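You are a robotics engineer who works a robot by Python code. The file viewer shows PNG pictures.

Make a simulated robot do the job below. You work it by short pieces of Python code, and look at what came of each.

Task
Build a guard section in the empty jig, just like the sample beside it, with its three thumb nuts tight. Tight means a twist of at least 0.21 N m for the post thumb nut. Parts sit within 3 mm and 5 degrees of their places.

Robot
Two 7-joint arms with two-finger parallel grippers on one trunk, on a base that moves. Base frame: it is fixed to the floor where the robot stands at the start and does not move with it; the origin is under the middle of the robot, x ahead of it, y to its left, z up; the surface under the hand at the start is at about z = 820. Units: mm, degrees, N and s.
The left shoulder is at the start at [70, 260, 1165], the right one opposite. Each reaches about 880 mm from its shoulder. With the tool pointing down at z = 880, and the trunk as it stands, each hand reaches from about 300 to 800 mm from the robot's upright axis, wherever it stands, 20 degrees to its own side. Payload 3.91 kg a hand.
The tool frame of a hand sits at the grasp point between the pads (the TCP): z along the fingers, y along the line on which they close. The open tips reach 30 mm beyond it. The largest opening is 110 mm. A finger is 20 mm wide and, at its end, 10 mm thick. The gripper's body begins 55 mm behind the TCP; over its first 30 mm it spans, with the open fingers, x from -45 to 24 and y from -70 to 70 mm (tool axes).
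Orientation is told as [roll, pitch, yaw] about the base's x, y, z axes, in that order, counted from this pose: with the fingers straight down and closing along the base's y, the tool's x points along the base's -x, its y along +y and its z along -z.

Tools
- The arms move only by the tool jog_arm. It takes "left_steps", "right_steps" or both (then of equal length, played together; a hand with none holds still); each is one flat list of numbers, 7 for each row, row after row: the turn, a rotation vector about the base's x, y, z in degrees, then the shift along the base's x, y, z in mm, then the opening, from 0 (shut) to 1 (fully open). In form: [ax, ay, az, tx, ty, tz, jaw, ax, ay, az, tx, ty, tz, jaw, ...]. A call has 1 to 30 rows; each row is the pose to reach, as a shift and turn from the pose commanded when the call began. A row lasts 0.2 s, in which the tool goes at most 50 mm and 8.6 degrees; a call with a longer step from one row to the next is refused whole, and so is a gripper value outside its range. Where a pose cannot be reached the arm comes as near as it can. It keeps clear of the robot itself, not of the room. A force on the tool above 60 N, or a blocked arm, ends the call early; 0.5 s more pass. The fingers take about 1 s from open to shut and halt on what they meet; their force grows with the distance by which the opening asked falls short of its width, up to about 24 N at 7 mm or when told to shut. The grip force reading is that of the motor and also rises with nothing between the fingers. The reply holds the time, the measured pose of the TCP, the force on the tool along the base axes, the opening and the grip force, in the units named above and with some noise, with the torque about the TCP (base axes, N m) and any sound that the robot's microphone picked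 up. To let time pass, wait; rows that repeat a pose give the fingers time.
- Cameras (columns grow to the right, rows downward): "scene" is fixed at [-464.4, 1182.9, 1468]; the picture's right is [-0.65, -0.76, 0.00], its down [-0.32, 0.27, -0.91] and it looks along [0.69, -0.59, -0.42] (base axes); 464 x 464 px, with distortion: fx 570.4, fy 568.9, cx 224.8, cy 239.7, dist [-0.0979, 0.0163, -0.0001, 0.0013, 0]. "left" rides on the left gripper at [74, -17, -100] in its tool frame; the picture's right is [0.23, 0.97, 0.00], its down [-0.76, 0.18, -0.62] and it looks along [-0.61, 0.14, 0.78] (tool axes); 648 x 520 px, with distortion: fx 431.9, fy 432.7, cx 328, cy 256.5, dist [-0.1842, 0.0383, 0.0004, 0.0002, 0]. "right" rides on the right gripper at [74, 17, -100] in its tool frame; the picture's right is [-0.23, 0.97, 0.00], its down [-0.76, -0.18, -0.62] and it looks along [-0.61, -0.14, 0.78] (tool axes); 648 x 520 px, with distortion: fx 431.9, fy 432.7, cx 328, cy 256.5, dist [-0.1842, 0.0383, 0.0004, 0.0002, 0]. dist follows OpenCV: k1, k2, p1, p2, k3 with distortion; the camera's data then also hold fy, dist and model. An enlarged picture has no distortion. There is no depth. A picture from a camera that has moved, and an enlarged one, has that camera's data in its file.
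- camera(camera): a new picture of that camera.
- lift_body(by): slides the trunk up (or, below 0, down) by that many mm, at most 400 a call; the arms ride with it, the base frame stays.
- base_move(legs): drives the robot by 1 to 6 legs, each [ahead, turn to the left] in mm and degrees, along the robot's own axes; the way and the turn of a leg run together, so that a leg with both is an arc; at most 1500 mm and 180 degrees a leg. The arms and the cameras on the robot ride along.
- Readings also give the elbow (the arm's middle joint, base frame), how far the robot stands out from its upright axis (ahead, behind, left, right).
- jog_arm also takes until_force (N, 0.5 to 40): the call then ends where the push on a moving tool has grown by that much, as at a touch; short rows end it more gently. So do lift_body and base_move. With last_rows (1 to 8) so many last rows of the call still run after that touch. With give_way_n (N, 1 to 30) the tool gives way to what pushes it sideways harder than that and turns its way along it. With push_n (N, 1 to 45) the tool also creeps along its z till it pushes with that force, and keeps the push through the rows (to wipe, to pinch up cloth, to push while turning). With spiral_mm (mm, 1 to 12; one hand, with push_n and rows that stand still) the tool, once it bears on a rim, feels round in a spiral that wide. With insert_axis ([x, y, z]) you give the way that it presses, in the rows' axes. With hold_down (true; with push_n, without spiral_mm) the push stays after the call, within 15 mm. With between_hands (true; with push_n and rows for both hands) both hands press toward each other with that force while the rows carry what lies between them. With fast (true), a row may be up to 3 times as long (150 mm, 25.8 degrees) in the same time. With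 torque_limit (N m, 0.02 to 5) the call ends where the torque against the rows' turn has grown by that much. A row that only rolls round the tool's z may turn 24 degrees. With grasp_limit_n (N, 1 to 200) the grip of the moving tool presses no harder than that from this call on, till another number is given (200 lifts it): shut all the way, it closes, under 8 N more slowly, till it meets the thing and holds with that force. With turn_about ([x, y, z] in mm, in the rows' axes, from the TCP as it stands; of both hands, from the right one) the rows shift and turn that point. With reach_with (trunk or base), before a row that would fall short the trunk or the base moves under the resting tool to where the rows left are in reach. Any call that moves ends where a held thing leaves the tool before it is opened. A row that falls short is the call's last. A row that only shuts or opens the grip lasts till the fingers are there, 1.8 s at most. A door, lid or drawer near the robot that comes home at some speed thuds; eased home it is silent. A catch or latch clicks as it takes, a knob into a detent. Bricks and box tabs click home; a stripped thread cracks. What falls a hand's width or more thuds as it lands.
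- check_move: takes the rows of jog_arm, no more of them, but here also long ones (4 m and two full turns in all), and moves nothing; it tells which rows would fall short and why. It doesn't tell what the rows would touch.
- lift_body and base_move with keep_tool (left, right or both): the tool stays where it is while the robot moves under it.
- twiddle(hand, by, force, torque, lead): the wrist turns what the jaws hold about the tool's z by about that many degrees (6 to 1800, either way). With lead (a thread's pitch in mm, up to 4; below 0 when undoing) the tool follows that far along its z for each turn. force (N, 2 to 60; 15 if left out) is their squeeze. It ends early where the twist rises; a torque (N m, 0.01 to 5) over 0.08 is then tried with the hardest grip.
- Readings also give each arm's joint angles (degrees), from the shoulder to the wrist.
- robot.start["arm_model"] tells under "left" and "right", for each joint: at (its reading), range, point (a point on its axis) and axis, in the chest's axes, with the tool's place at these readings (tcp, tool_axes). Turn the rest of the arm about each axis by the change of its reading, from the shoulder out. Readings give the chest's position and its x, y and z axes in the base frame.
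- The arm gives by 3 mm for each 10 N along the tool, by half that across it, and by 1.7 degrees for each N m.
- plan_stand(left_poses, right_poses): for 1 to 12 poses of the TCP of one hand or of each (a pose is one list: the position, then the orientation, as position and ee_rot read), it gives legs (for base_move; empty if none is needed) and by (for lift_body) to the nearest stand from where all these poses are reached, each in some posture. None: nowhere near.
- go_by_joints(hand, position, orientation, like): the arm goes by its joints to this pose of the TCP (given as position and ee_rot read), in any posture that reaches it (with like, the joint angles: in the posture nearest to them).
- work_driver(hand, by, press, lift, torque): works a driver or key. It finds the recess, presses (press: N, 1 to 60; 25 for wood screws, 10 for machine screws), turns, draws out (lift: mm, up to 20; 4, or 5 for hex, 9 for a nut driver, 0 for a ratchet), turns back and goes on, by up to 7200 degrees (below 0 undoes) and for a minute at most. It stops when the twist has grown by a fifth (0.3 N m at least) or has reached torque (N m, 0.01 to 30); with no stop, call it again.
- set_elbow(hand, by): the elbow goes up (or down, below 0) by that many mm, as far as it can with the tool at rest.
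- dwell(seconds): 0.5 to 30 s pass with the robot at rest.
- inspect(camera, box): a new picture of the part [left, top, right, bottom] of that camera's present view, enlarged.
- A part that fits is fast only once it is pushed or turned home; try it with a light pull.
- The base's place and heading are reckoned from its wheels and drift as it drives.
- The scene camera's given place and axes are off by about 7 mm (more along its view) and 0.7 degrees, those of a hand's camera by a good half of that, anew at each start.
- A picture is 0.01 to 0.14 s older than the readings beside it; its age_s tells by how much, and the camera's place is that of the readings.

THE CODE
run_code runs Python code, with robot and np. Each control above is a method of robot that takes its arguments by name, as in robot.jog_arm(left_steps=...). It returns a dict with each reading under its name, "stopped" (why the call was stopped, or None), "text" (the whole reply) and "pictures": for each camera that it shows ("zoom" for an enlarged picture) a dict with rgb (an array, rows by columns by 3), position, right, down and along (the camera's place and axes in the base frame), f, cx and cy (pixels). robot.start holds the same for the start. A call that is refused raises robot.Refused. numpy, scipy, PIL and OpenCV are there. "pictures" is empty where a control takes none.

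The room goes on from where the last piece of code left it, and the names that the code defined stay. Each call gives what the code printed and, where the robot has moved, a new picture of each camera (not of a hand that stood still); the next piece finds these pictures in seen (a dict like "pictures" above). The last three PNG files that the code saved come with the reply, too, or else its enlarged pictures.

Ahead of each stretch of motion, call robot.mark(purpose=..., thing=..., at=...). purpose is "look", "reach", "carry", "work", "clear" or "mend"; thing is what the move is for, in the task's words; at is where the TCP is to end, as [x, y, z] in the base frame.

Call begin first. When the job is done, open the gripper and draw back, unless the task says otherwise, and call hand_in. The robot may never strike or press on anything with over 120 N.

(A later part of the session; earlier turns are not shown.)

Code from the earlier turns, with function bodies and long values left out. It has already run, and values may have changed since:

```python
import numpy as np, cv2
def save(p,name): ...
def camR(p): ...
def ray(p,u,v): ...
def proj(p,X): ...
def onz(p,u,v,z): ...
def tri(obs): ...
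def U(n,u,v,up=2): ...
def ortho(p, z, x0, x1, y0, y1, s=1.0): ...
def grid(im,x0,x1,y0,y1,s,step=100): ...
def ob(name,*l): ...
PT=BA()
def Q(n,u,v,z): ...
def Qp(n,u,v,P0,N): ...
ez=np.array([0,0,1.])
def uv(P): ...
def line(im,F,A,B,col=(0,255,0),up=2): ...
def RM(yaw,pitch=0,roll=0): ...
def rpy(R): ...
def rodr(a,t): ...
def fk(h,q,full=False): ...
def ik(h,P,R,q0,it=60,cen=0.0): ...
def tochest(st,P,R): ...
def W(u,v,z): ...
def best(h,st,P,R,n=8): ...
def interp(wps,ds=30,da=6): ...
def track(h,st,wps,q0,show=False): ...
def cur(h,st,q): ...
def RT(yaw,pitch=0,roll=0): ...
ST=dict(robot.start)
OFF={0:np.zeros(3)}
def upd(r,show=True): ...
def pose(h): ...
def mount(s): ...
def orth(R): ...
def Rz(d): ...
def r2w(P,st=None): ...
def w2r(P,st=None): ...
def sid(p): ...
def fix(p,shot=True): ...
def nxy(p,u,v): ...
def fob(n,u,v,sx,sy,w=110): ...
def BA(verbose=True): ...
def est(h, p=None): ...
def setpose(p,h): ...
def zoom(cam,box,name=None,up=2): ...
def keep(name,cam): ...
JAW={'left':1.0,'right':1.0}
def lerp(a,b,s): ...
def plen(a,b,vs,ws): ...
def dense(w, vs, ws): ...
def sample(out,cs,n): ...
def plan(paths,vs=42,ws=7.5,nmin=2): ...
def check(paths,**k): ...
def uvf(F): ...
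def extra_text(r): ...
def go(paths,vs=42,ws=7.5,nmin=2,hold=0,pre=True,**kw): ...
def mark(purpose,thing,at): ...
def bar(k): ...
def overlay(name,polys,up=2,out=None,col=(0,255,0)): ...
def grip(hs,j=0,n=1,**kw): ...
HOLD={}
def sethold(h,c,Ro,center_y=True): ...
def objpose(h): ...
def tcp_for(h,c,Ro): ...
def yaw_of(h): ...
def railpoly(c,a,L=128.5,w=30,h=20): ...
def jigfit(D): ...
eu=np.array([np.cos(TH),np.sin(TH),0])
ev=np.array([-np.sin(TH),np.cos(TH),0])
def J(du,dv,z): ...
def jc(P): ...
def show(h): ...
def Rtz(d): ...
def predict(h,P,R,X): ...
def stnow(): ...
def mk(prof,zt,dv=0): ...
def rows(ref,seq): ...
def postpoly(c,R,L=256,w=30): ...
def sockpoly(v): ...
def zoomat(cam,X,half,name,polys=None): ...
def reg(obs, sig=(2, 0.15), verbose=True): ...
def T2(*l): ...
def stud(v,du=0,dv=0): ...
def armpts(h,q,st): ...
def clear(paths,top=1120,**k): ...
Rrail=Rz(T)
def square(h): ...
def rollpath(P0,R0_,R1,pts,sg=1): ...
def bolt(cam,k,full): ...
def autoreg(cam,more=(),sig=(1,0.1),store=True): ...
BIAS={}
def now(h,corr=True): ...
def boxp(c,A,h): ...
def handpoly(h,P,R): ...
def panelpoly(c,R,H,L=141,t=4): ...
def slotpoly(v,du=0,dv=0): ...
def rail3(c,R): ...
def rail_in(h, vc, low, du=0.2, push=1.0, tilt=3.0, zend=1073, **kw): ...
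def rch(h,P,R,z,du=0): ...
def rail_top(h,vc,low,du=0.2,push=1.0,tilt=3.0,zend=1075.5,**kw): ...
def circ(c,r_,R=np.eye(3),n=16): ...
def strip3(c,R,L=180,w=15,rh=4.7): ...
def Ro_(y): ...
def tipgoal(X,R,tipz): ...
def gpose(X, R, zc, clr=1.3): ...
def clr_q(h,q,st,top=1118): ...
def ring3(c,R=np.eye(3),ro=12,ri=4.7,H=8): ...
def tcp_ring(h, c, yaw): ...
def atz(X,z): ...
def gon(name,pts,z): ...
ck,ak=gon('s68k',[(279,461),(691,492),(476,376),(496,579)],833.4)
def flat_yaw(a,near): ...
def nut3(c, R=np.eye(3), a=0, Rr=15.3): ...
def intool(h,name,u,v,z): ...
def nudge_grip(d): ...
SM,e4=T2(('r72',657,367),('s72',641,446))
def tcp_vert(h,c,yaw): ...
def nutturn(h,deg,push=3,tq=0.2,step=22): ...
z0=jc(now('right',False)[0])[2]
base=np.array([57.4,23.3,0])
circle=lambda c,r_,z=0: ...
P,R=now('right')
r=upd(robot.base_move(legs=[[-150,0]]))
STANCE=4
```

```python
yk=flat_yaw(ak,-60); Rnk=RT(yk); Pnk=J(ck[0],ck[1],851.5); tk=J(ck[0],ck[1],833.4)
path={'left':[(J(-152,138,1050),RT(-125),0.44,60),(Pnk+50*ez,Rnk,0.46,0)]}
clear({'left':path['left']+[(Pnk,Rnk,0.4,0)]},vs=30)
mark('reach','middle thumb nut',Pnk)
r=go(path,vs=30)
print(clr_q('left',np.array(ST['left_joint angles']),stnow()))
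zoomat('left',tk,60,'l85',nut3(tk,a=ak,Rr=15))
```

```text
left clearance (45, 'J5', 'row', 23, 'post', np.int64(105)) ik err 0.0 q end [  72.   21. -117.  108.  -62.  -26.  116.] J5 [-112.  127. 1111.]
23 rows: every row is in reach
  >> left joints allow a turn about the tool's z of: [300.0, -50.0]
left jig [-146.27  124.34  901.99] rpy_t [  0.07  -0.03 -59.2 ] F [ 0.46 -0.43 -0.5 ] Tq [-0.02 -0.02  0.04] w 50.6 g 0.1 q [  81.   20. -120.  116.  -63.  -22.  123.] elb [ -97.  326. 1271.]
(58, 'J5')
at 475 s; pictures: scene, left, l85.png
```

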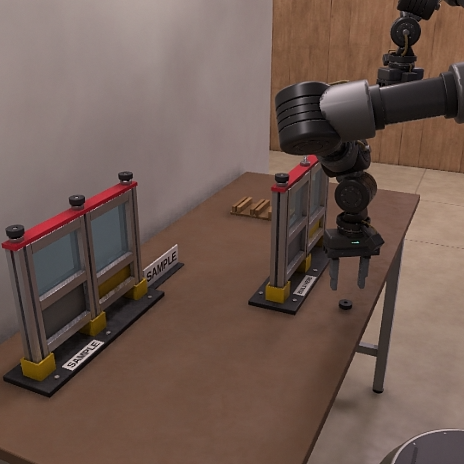

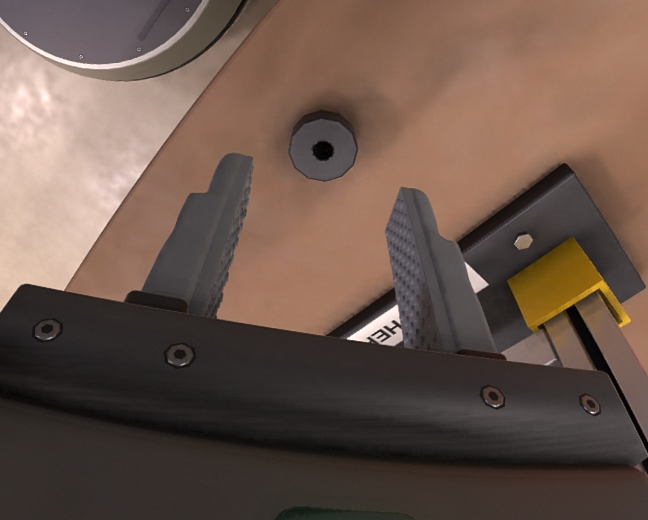

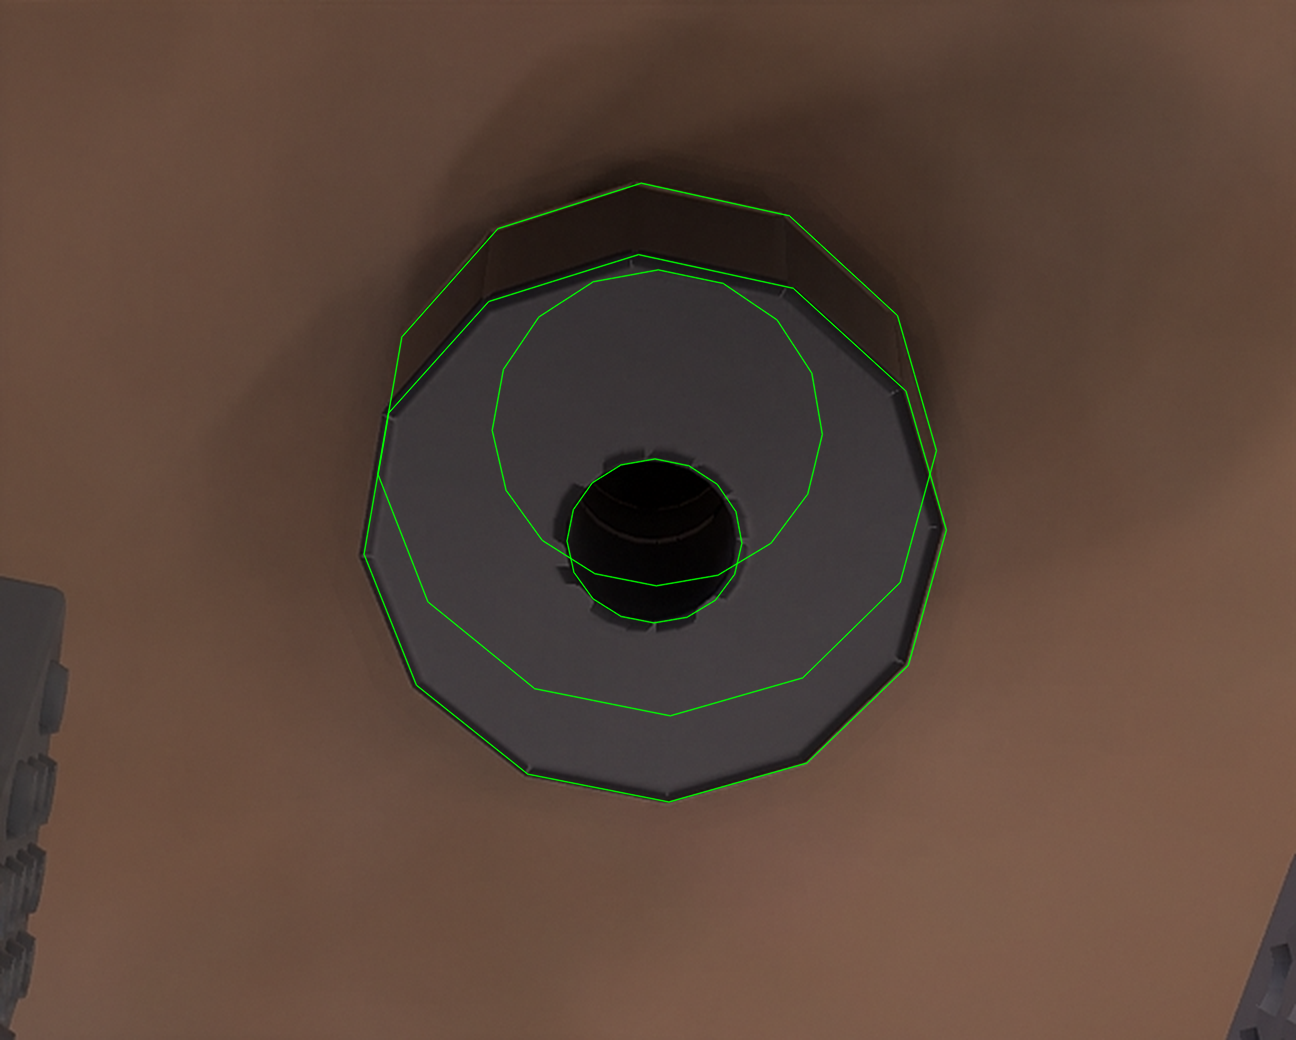

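```python
reg([('l85',tk,650,541)],sig=(1,0.1))
r=go({'left':[(Pnk,Rnk,0.38,0)]},vs=14)
print(clr_q('left',np.array(ST['left_joint angles']),stnow()))
zoomat('left',tk,70,'l86',nut3(tk,a=ak,Rr=15))
```

```text
reg left shift uvz [0.15 0.1  0.01] rot [-0.    0.01  0.  ] rms 0.0
6 rows: every row is in reach
  >> left joints allow a turn about the tool's z of: [290.0, -60.0]
left jig [-146.52  123.89  850.17] rpy_t [ -0.03   0.15 -58.88] F [-1.74 -0.19  0.4 ] Tq [0.04 0.01 0.  ] w 41.5 g 0.1 q [  75.   19. -122.  108.  -58.  -24.  117.] elb [-108.  323. 1237.]
(46, 'J5')
at 477 s; pictures: scene, left, l86.png
```

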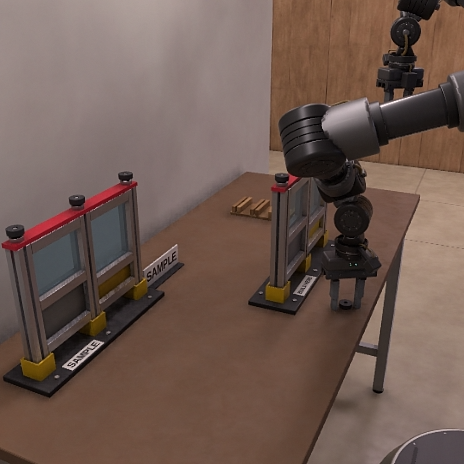

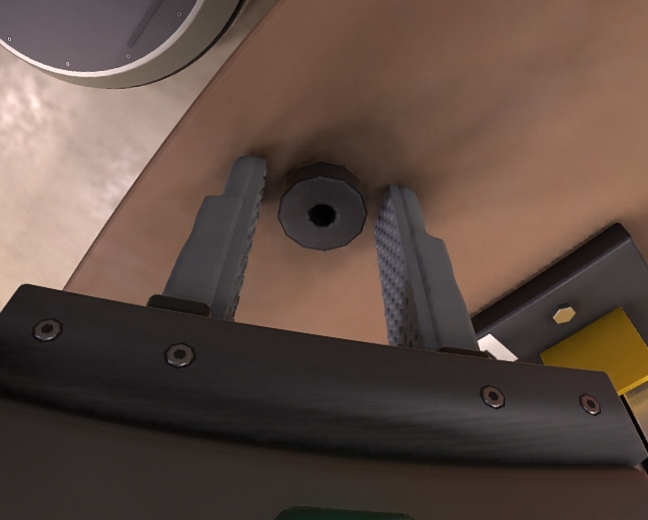

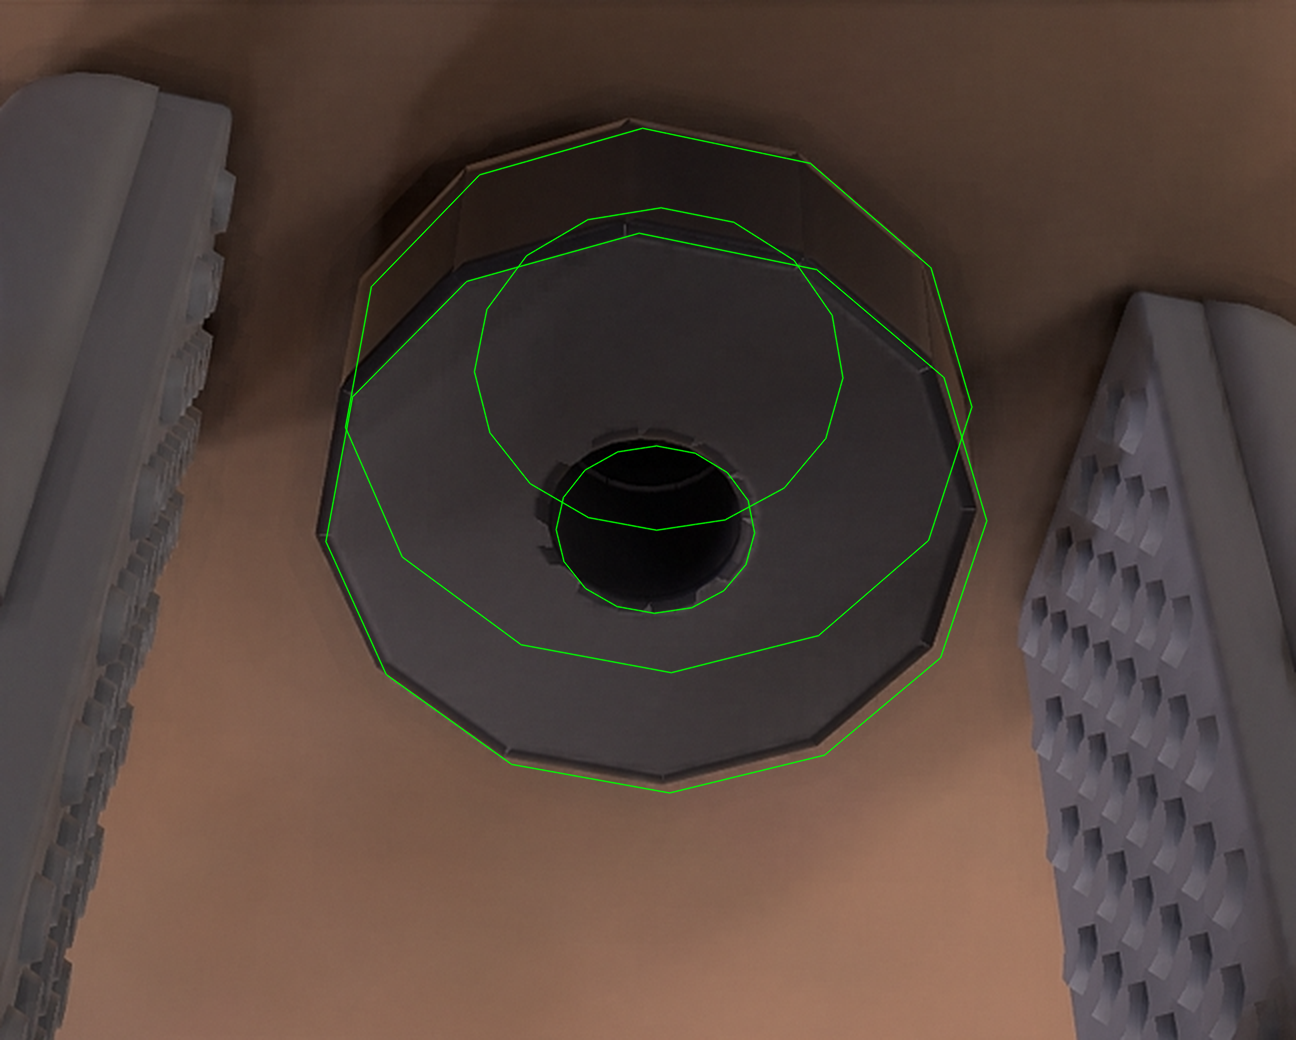

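```python
tl=intool('left','l86',646,520,833.4); print(tl)
r=grip('left',0) if np.hypot(tl[0],tl[1])<0.8 else nudge_grip({'left':tl})
sethold('left',tk,np.eye(3)); HOLD['left']=(np.array([0,0,HOLD['left'][0][2]]),HOLD['left'][1])
PhL,RhL=tcp_vert('left',atz(SM,1168),-52)
if 26.5<ST['left_width']<30:
    mark('carry','middle thumb nut',PhL)
    r=go({'left':[(now('left')[0]+22*ez,now('left')[1],0,0)]},vs=8)
    if ST['left_width']>26.5:
        path={'left':[tcp_vert('left',J(-140,105,1000),yk)+(0,50),tcp_vert('left',J(-105,55,1172),-55)+(0,55),(PhL,RhL,0,0)]}
        clear(path,vs=32)
        r=go(path,vs=32)
        autoreg('left')
        cL,R=objpose('left'); print(jc(cL)); nutL=nut3(cL,R,ak,15)
        zoomat('left',J(0,0,1146),85,'l87',nutL+circ(atz(SM,1117.8),3))
        zoomat('scene',J(0,0,1140),19,'s87',nutL+circ(atz(SM,1117.8),3))
```

```text
[ 0.44 -0.14 16.76]
  >> left joints allow a turn about the tool's z of: [290.0, -60.0]
left jig [-146.36  123.76  849.96] rpy_t [ -0.04   0.16 -58.87] F [-0.17 -0.36  0.1 ] Tq [0.01 0.   0.01] w 27.8 g 23.6 q [  75.   19. -122.  108.  -58.  -24.  117.] elb [-105.  322. 1236.]
left object in tool [ 0.14  0.   16.56]
5 rows: every row is in reach
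  >> left joints allow a turn about the tool's z of: [300.0, -50.0]
left jig [-145.7   124.78  872.65] rpy_t [ -0.04   0.13 -58.89] F [ 0.06 -0.36  0.  ] Tq [0.02 0.01 0.  ] w 27.8 g 24.3 q [  78.   20. -121.  112.  -60.  -23.  120.] elb [-102.  325. 1251.]
  left clearance (59, 'J5', 'row', 0, 'post', np.int64(135)) ik err 0.0 q end [ 117.    2. -113.   90.  -68.   27.  125.] J5 [ -35.   -2. 1444.]
16 rows: every row is in reach
  >> left joints allow a turn about the tool's z of: [310.0, -50.0]
left jig [  -1.47   -0.29 1184.73] rpy_t [ -0.19   0.25 -51.95] F [ 0.5  -0.34  0.2 ] Tq [-0.01  0.    0.02] w 27.8 g 23.8 q [ 116.    3. -111.   90.  -71.   26.  125.] elb [-109.  215. 1500.]
  bolt bRn 63 [-1.67 -0.79]
  bolt bMn 65 [-1.22 -0.73]
reg left shift uvz [ 0.75  0.44 -0.04] rot [-0.03  0.11 -0.03] rms 0.09
[  -0.6     0.33 1168.16]
at 482 s; pictures: scene, left, l87.png, s87.png
```

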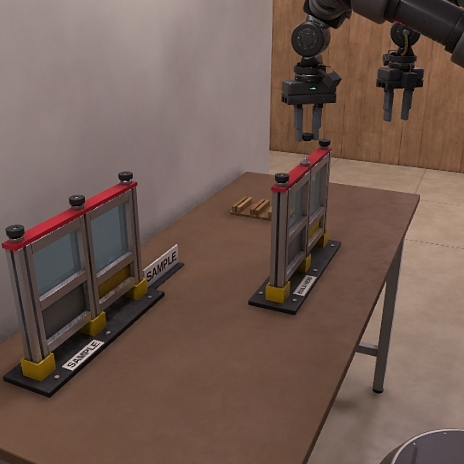

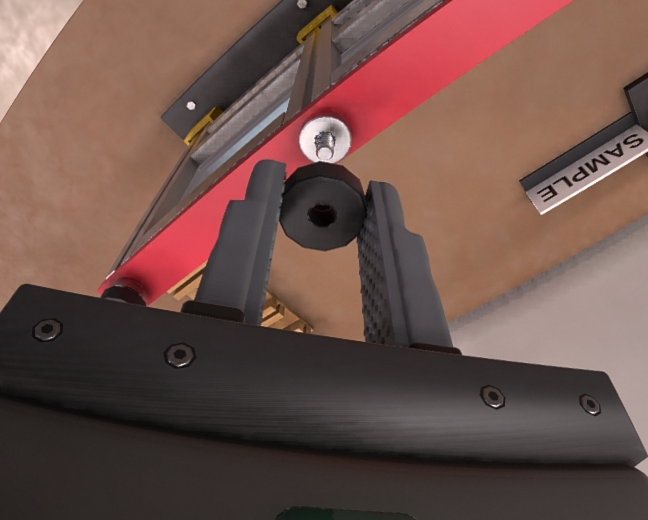

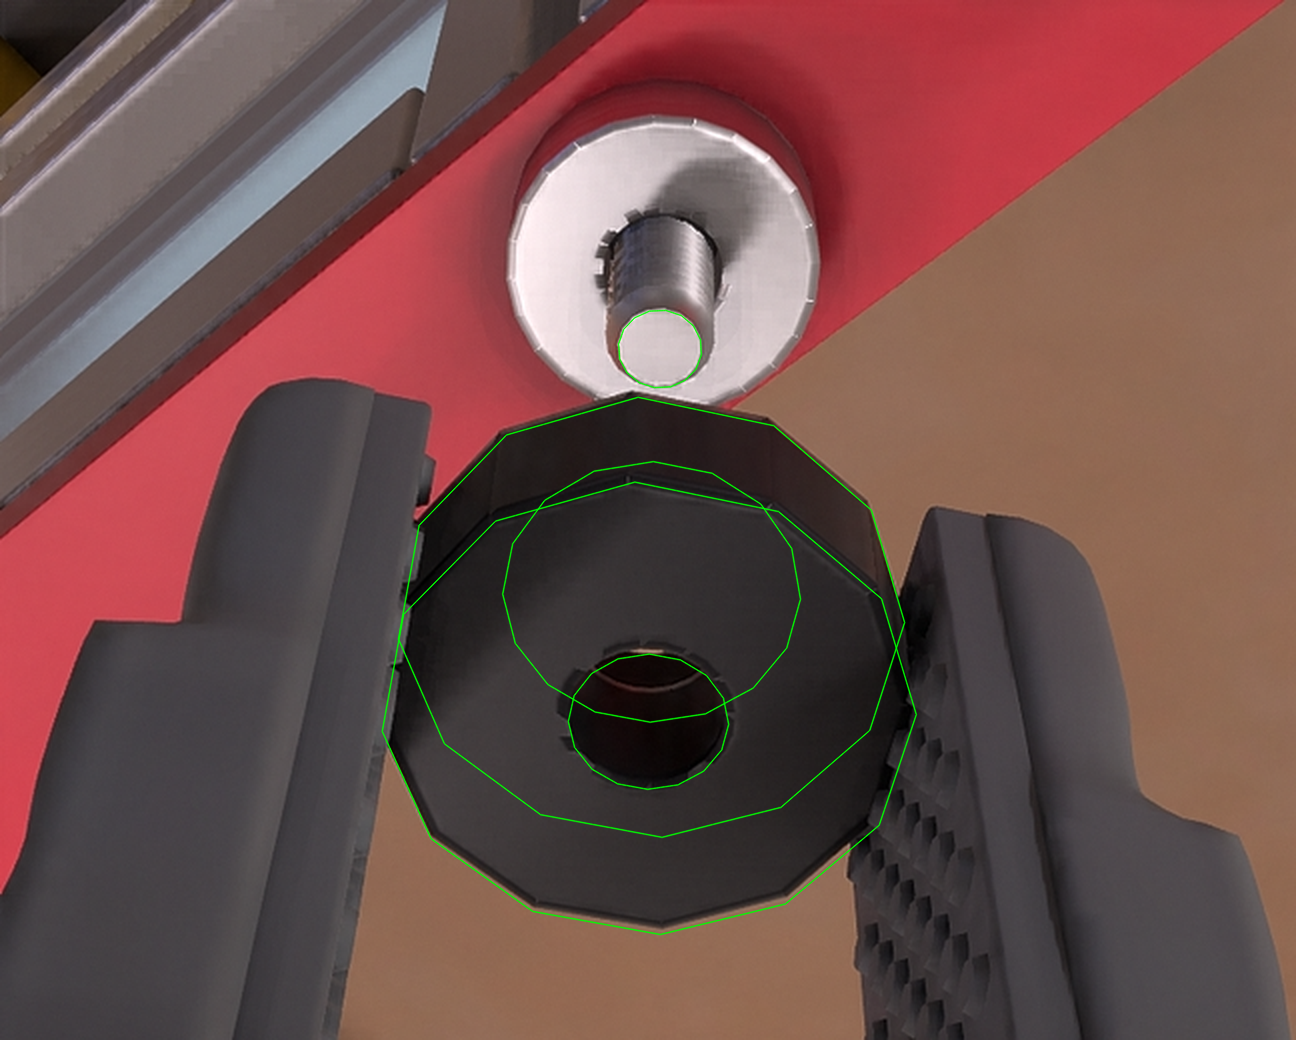

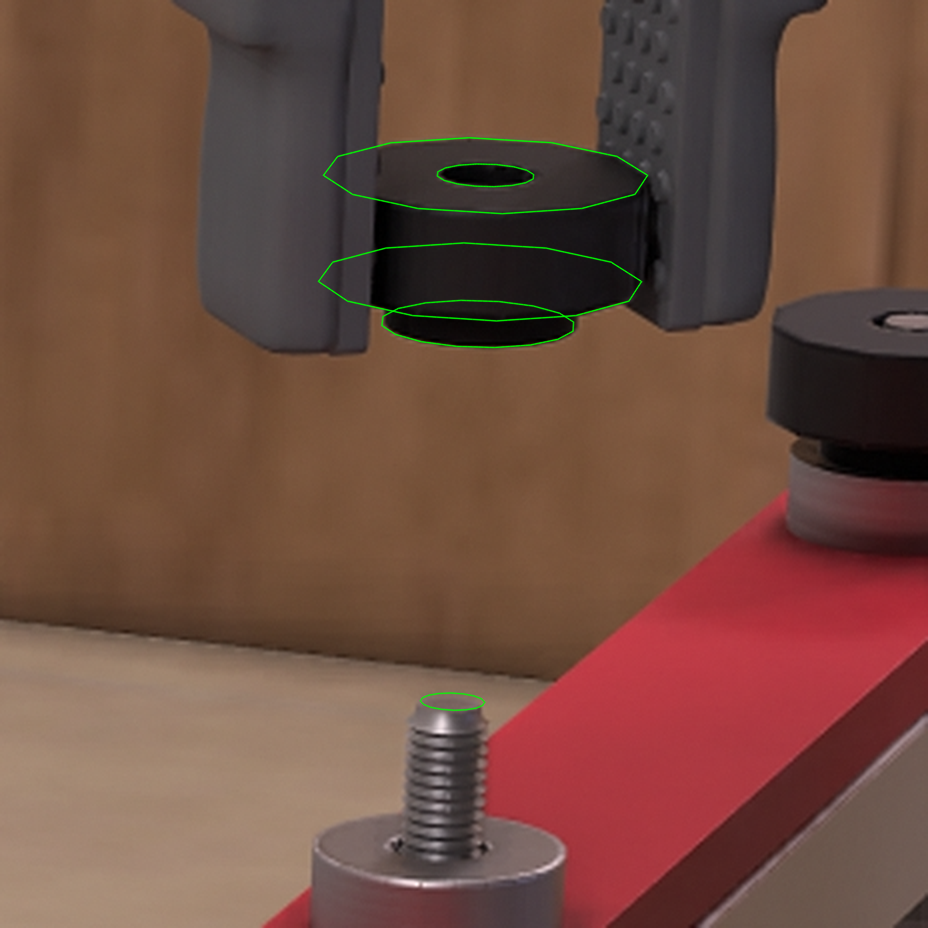

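```python
XL,e1=T2(('l87',647,715),('s87',487,175)); SM2,e2=T2(('l87',660,348),('s87',452,702)); print(jc(XL),e1,jc(SM2),e2)
sethold('left',XL,objpose('left')[1],False)
path={'left':[tcp_vert('left',atz(SM2,1143),-52)+(0,3),tcp_vert('left',atz(SM2,1119.5),-52)+(0,0)]}
mark('work','middle thumb nut',path['left'][-1][0])
r=go(path,vs=2.4,ws=1.5,until_force=3); print(r['stopped'])
cL,R=objpose('left'); print(jc(cL)); nutL=nut3(cL,R,ak,15)
zoomat('scene',J(0,0,1120),19,'s88',circ(J(0,0,1122.2),4.5)+circ(J(0,0,1108.2),9))
zoomat('left',cL,70,'l88',[])
```

```text
[  -0.96    0.63 1168.21] [0.08, 0.08] [  -0.05    0.02 1117.73] [0.0, 0.0]
left object in tool [ 0.45 -0.1  16.52]
23 rows: every row is in reach
STOPPED: stopped in row 19 (left hand): the force on the tool changed by as much as was asked; the commanded pose now lies on the row's line, as far along as the tool got
  >> left joints allow a turn about the tool's z of: [310.0, -50.0]
  >> stopped in row 19 (left hand): the force on the tool changed by as much as was asked; the commanded pose now lies on the row's line, as far along as the tool got
left jig [   0.55   -1.54 1148.97] rpy_t [  0.19  -0.3  -51.97] F [-0.84 -0.16  0.6 ] Tq [0.   0.01 0.  ] w 27.8 g 23.6 q [ 112.    3. -112.   90.  -69.   21.  126.] elb [-101.  214. 1477.]
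stopped in row 19 (left hand): the force on the tool changed by as much as was asked; the commanded pose now lies on the row's line, as far along as the tool got
[   0.29   -1.27 1132.45]
at 486 s; pictures: scene, left, s88.png, l88.png
```

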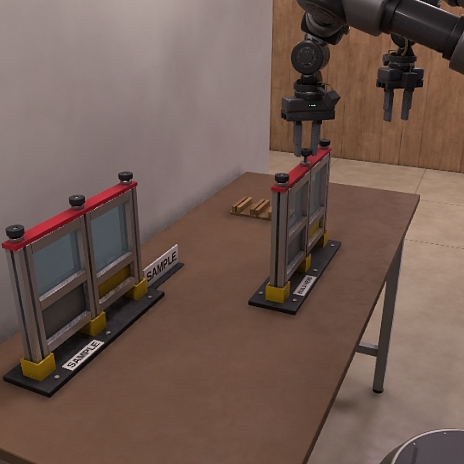

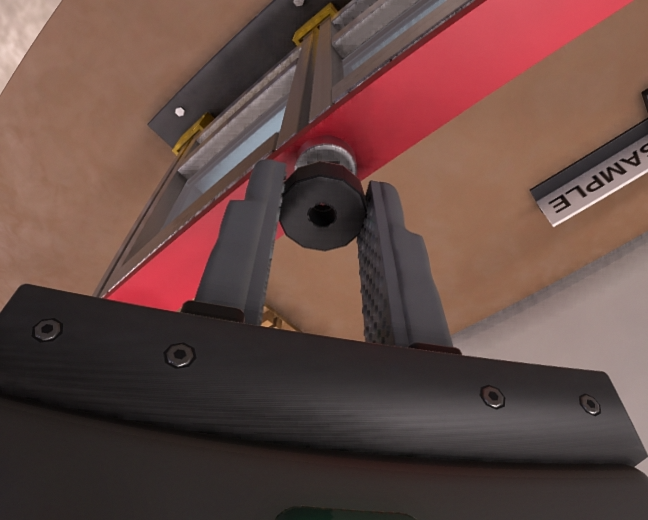

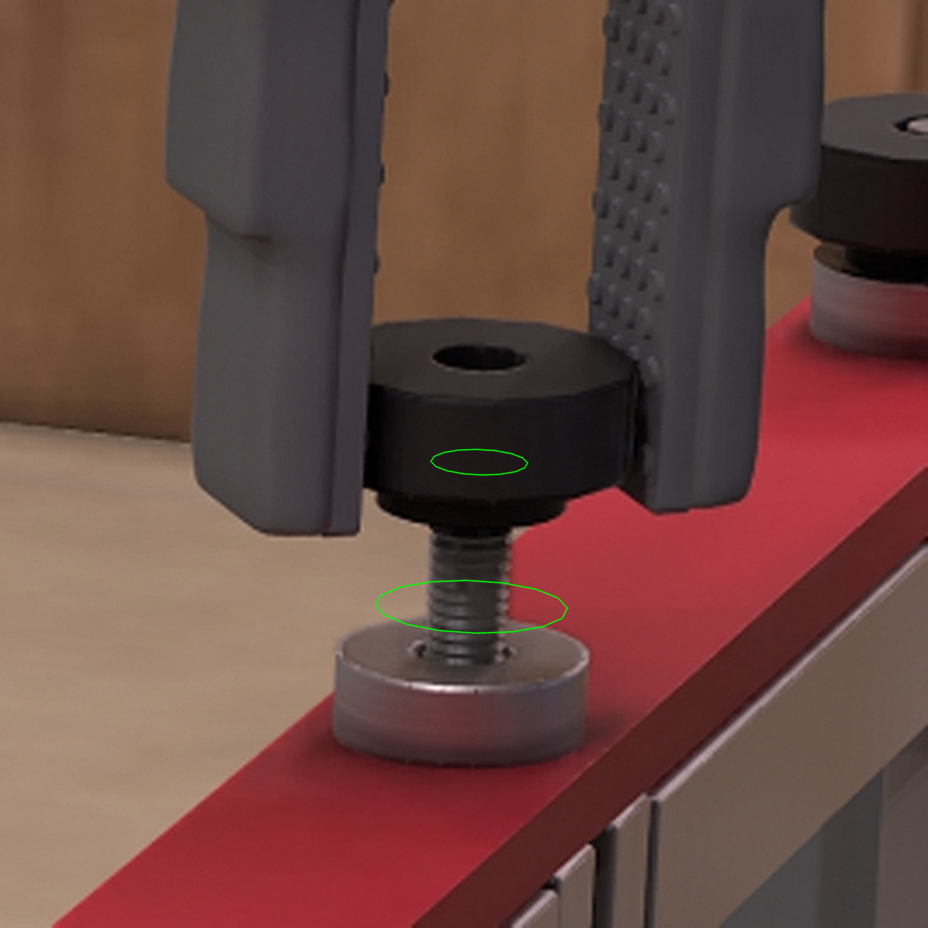

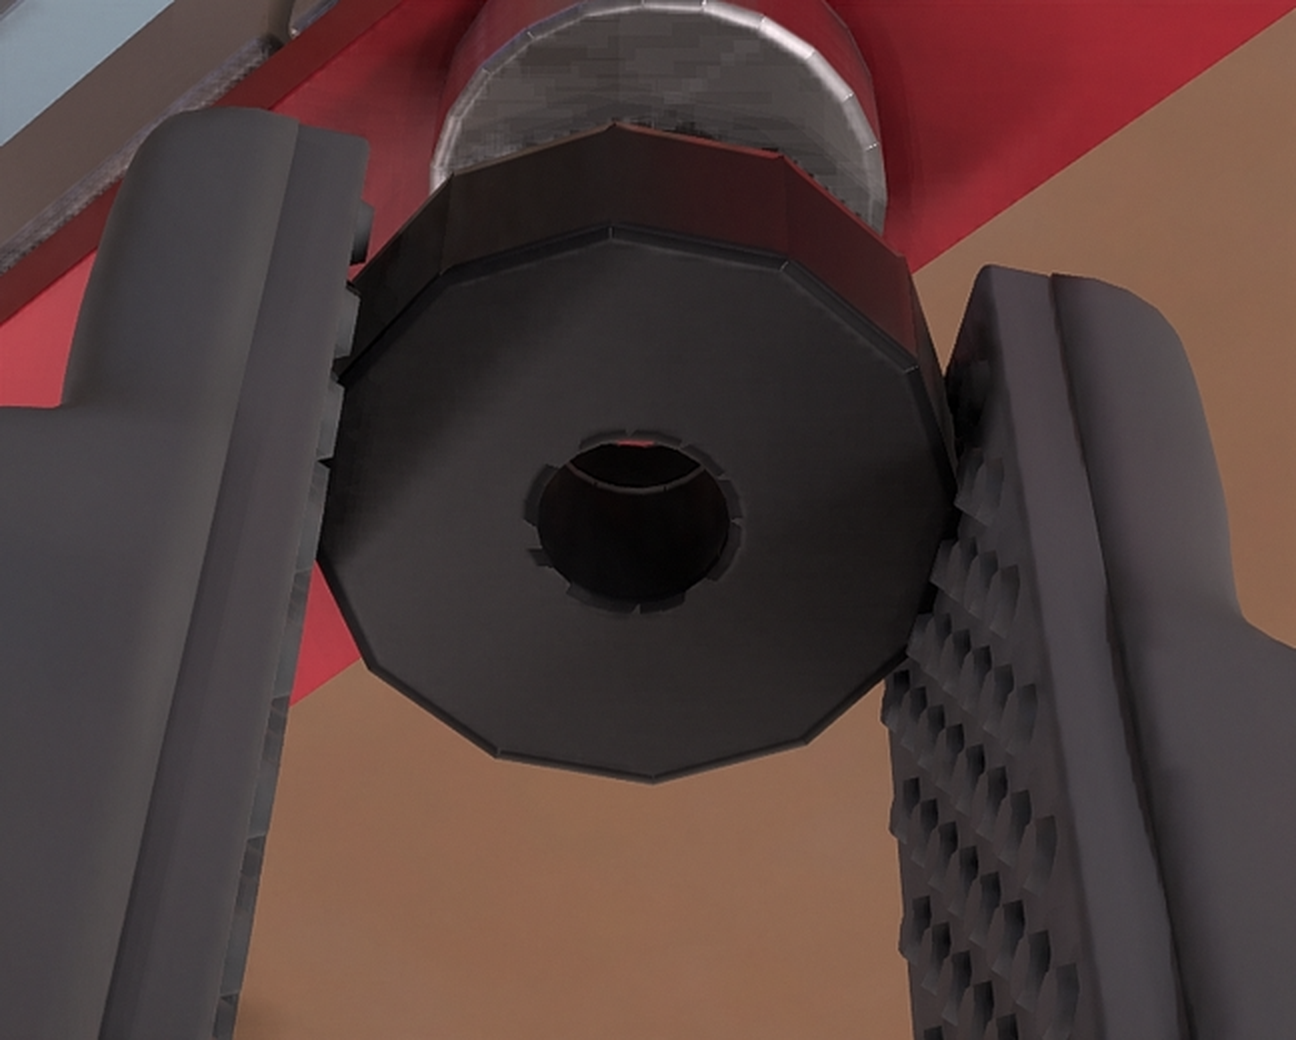

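```python
autoreg('left',store=False)
XL,e1=T2(('l88',633,521),('s88',480,357)); print(jc(XL),e1,jc(Q('l88',633,521,1132.0)))
overlay('l88',ring3(atz(SM2,1100))+nut3(XL,objpose('left')[1],ak,15),out='l88b')
overlay('s88',ring3(atz(SM2,1100))+circ(atz(SM2,1117.8),4)+circ(atz(SM2,1108),4)+nut3(XL,objpose('left')[1],ak,15),out='s88b')
zoomat('left',J(0,0,1100),70,'l88c',ring3(atz(SM2,1100))+strip3(J(0,0,1092),Rrail))
```

```text
bolt bRn 63 [-1.72 -0.83]
reg left shift uvz [ 1.01  0.4  -0.16] rot [-0.03  0.08  0.02] rms 0.02
[   0.86   -1.49 1131.81] [0.0, 0.0] [   0.77   -1.41 1132.  ]
at 486 s; pictures: l88b.png, s88b.png, l88c.png
```

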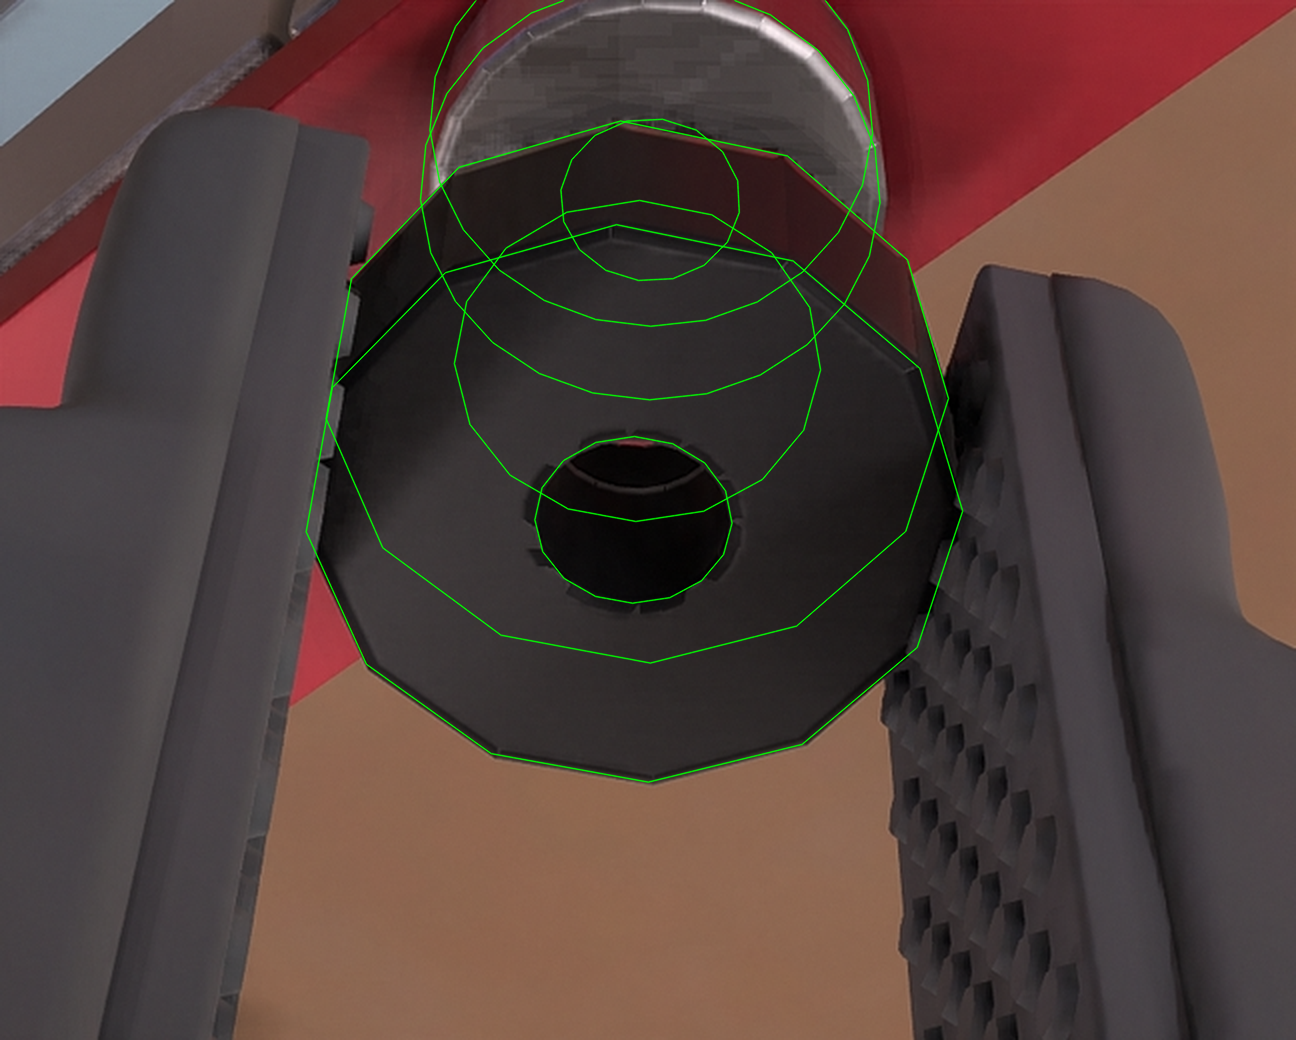

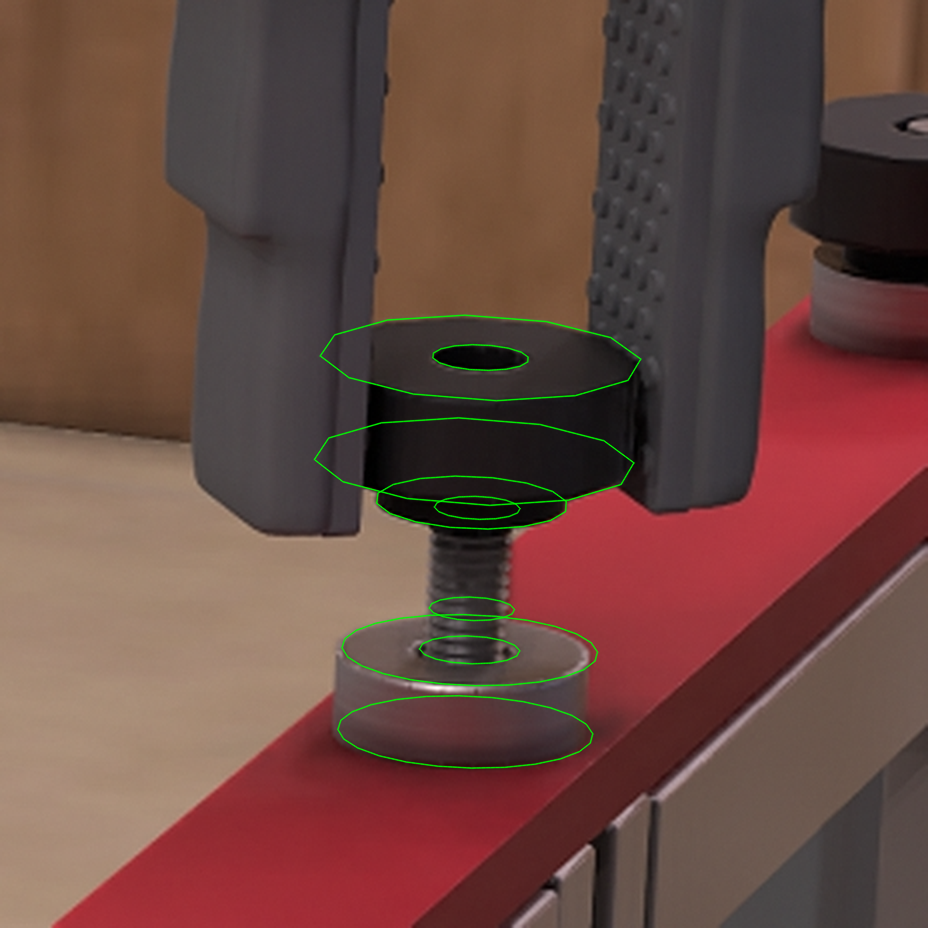

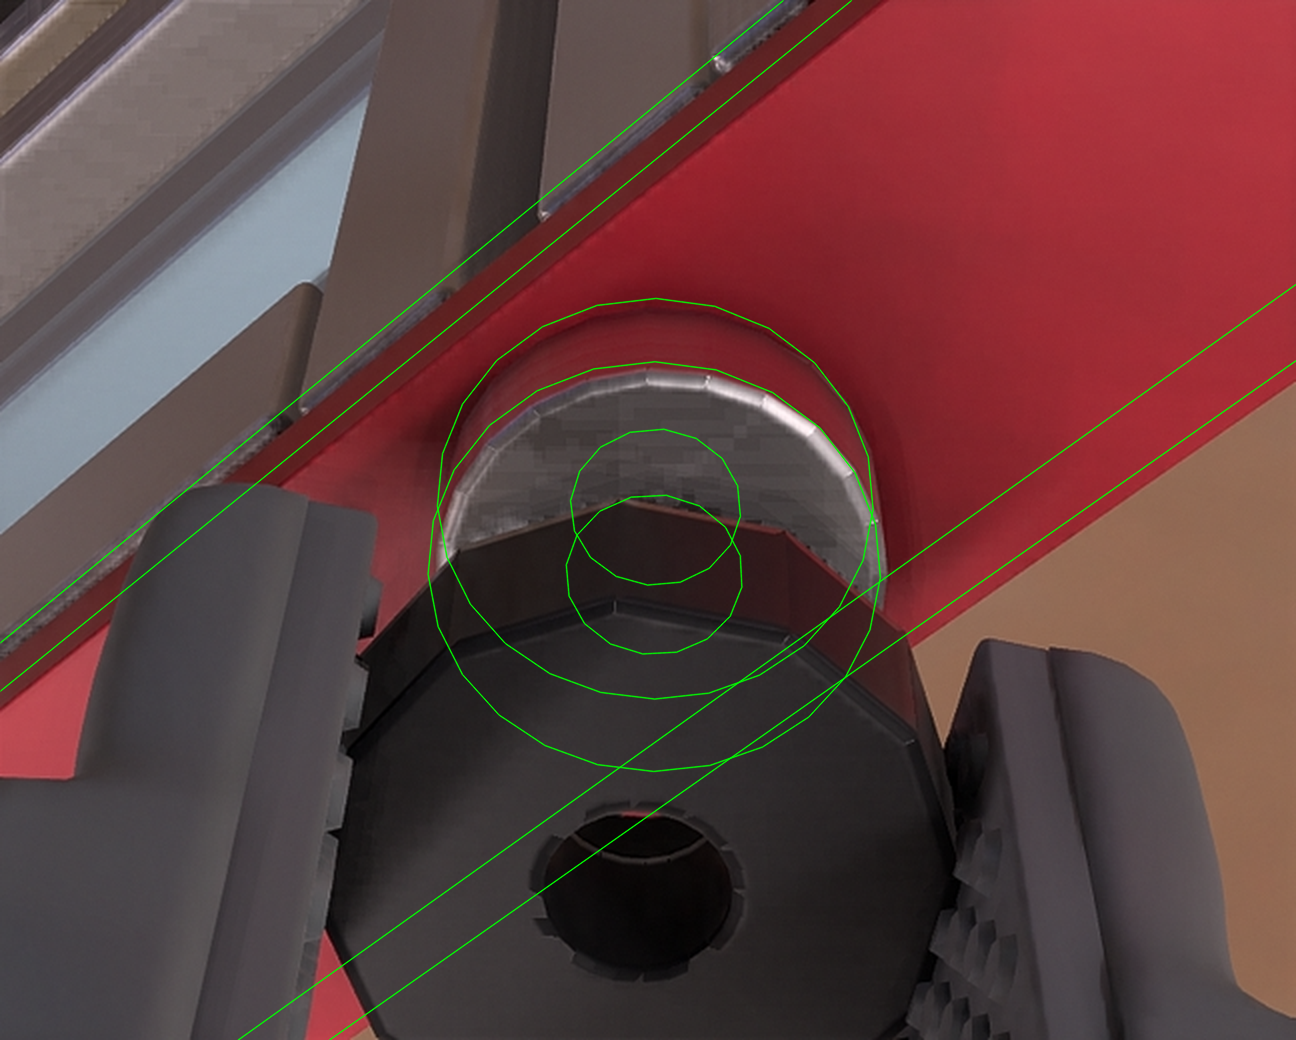

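```python
d=Rz(-OFF[STANCE][2])@(-0.6*eu+1.25*ev)
zs_=[0.6,0.6,0,-1,-2.2,-3.7,-5.4,-7.1,-8.7,-10,-11.2,-12.4]; fs=[0.5,1]+[1]*10
mark('mend','middle thumb nut',now('left')[0]-10*ez+d)
r=upd(robot.jog_arm(left_steps=[float(round(x,3)) for f,z in zip(fs,zs_) for x in (0,0,0,f*d[0],f*d[1],z,0)],until_force=3)); extra_text(r); show('left'); print(r['stopped'])
cL,R=objpose('left'); print(jc(cL))
zoomat('scene',J(0,0,1120),19,'s89',circ(J(0,0,1122.2),4.5)+circ(J(0,0,1108.2),9))
zoomat('left',cL,70,'l89',[])
```

```text
STOPPED: stopped in row 11 (left hand): the force on the tool changed by as much as was asked; the commanded pose now lies on the row's line, as far along as the tool got
  >> left joints allow a turn about the tool's z of: [310.0, -50.0]
  >> stopped in row 11 (left hand): the force on the tool changed by as much as was asked; the commanded pose now lies on the row's line, as far along as the tool got
left jig [   1.04   -0.23 1138.56] rpy_t [  0.21  -0.32 -51.92] F [ 0.3   0.41 -0.1 ] Tq [0.03 0.05 0.  ] w 27.6 g 24.3 q [ 110.    3. -112.   91.  -69.   20.  126.] elb [ -96.  213. 1470.]
stopped in row 11 (left hand): the force on the tool changed by as much as was asked; the commanded pose now lies on the row's line, as far along as the tool got
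[   0.79    0.03 1122.04]
at 489 s; pictures: scene, left, s89.png, l89.png
```

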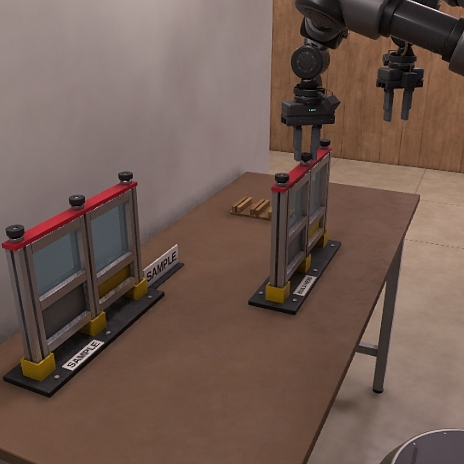

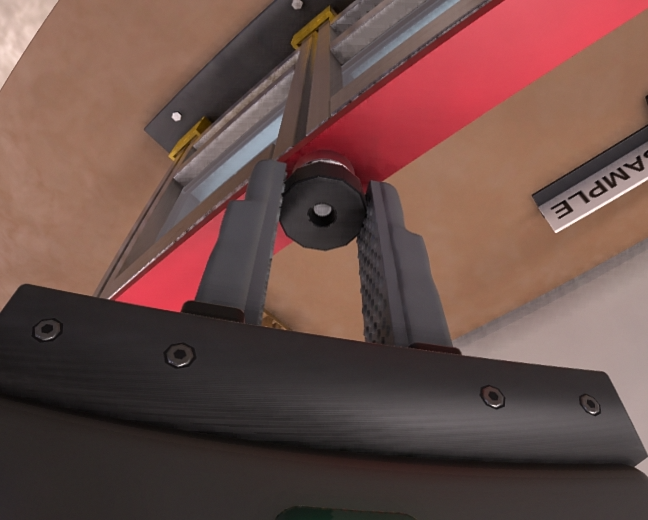

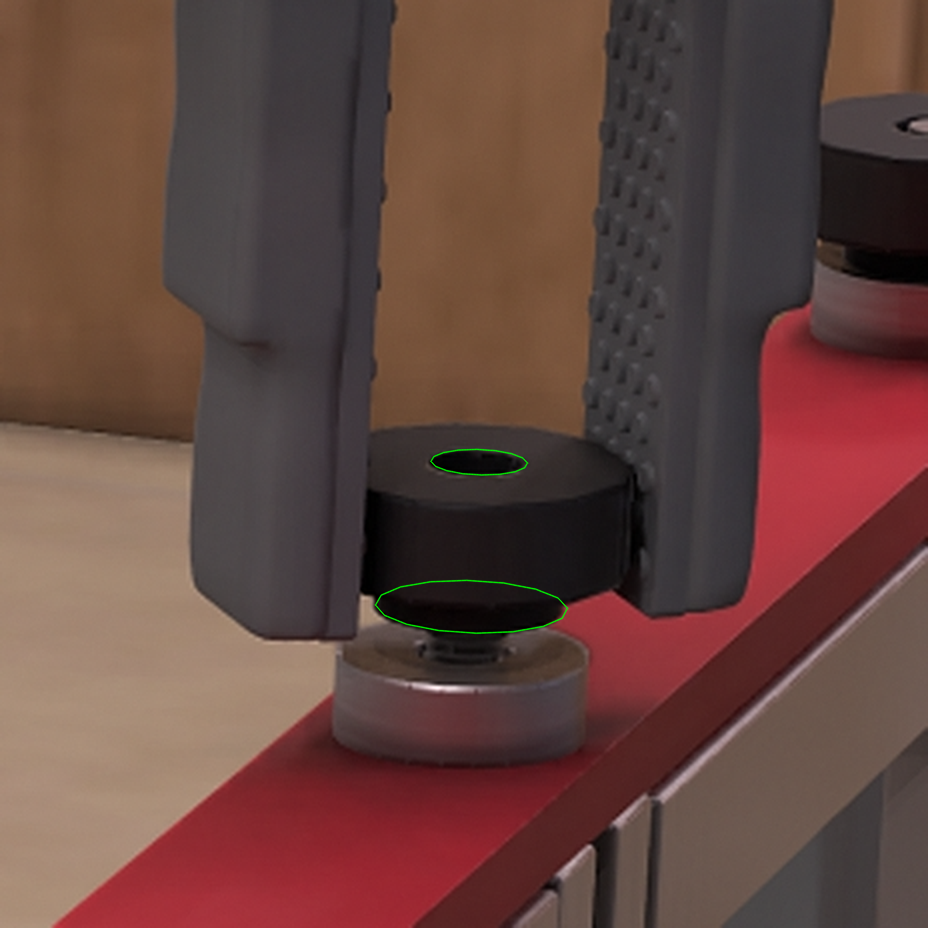

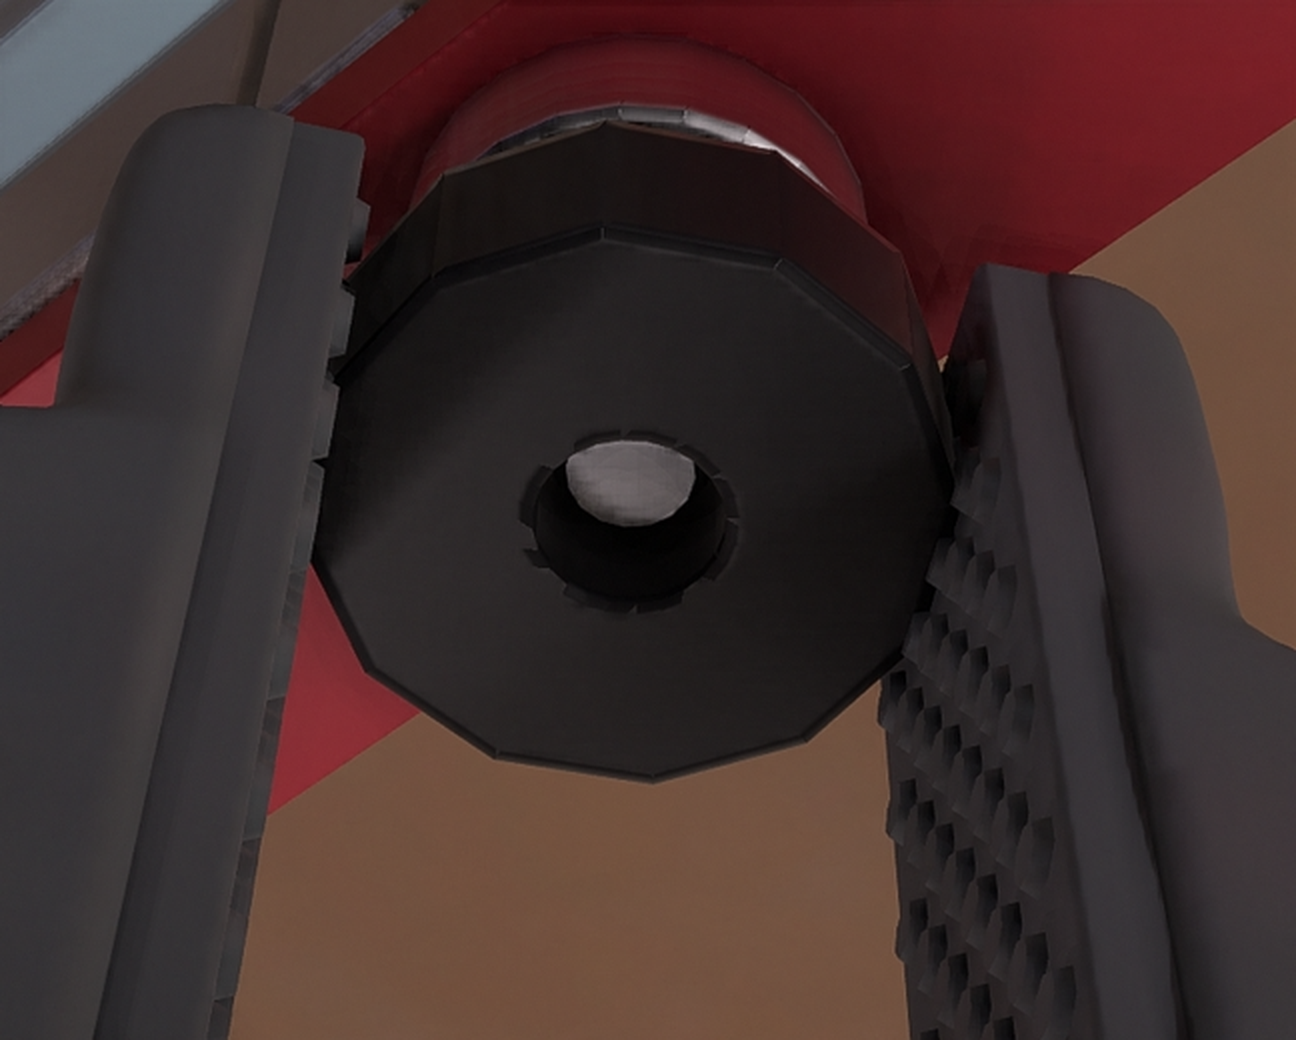

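```python
mark('work','middle thumb nut',now('left')[0]-4*ez)
z0=jc(now('left',False)[0])[2]
r=nutturn('left',280)
print('sank',z0-jc(now('left',False)[0])[2])
zoomat('scene',J(0,0,1120),19,'s90',circ(J(0,0,1122.2),4.5)+circ(J(0,0,1108.2),9))
if not r['stopped']:
    r=upd(robot.twiddle(hand='left',by=1500,force=15,torque=0.3,lead=1.25)); print([l for l in r['text'].split('\n') if not l.startswith(('left','right','chest','trunk','robot','stands'))]); show('left'); JAW['left']=ST['left_width']/110
    zoomat('scene',J(0,0,1115),19,'s91',circ(J(0,0,1118),4.5)+circ(J(0,0,1104),9))
    zoomat('left',J(0,0,1118),70,'l91',[])
```

```text
>> left joints allow a turn about the tool's z of: [30.0, -330.0]
left jig [   0.02    0.11 1137.37] rpy_t [-0.06 -0.38 27.9 ] F [0.52 0.42 1.  ] Tq [-0.02 -0.02  0.06] w 27.5 g 24.7 q [ 128.  -10. -146.   96.  -24.   32. -136.] elb [-149.  139. 1555.]
None
sank 1.282568886742638
STOPPED: the twist at the wrist rose to the torque asked for
['clock: 565.6', 'fingers rolled: 1002.0', 'strokes: 8', 'stopped: the twist at the wrist rose to the torque asked for']
left jig [   0.23   -0.34 1132.64] rpy_t [ -0.2   -0.1  139.81] F [ 0.87 -0.51  0.  ] Tq [0.02 0.   0.  ] w 43.9 g 0.1 q [ 103.    4. -101.   87.  -81.   14.  -47.] elb [ -85.  215. 1431.]
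at 566 s; pictures: scene, left, s90.png, s91.png, l91.png
```

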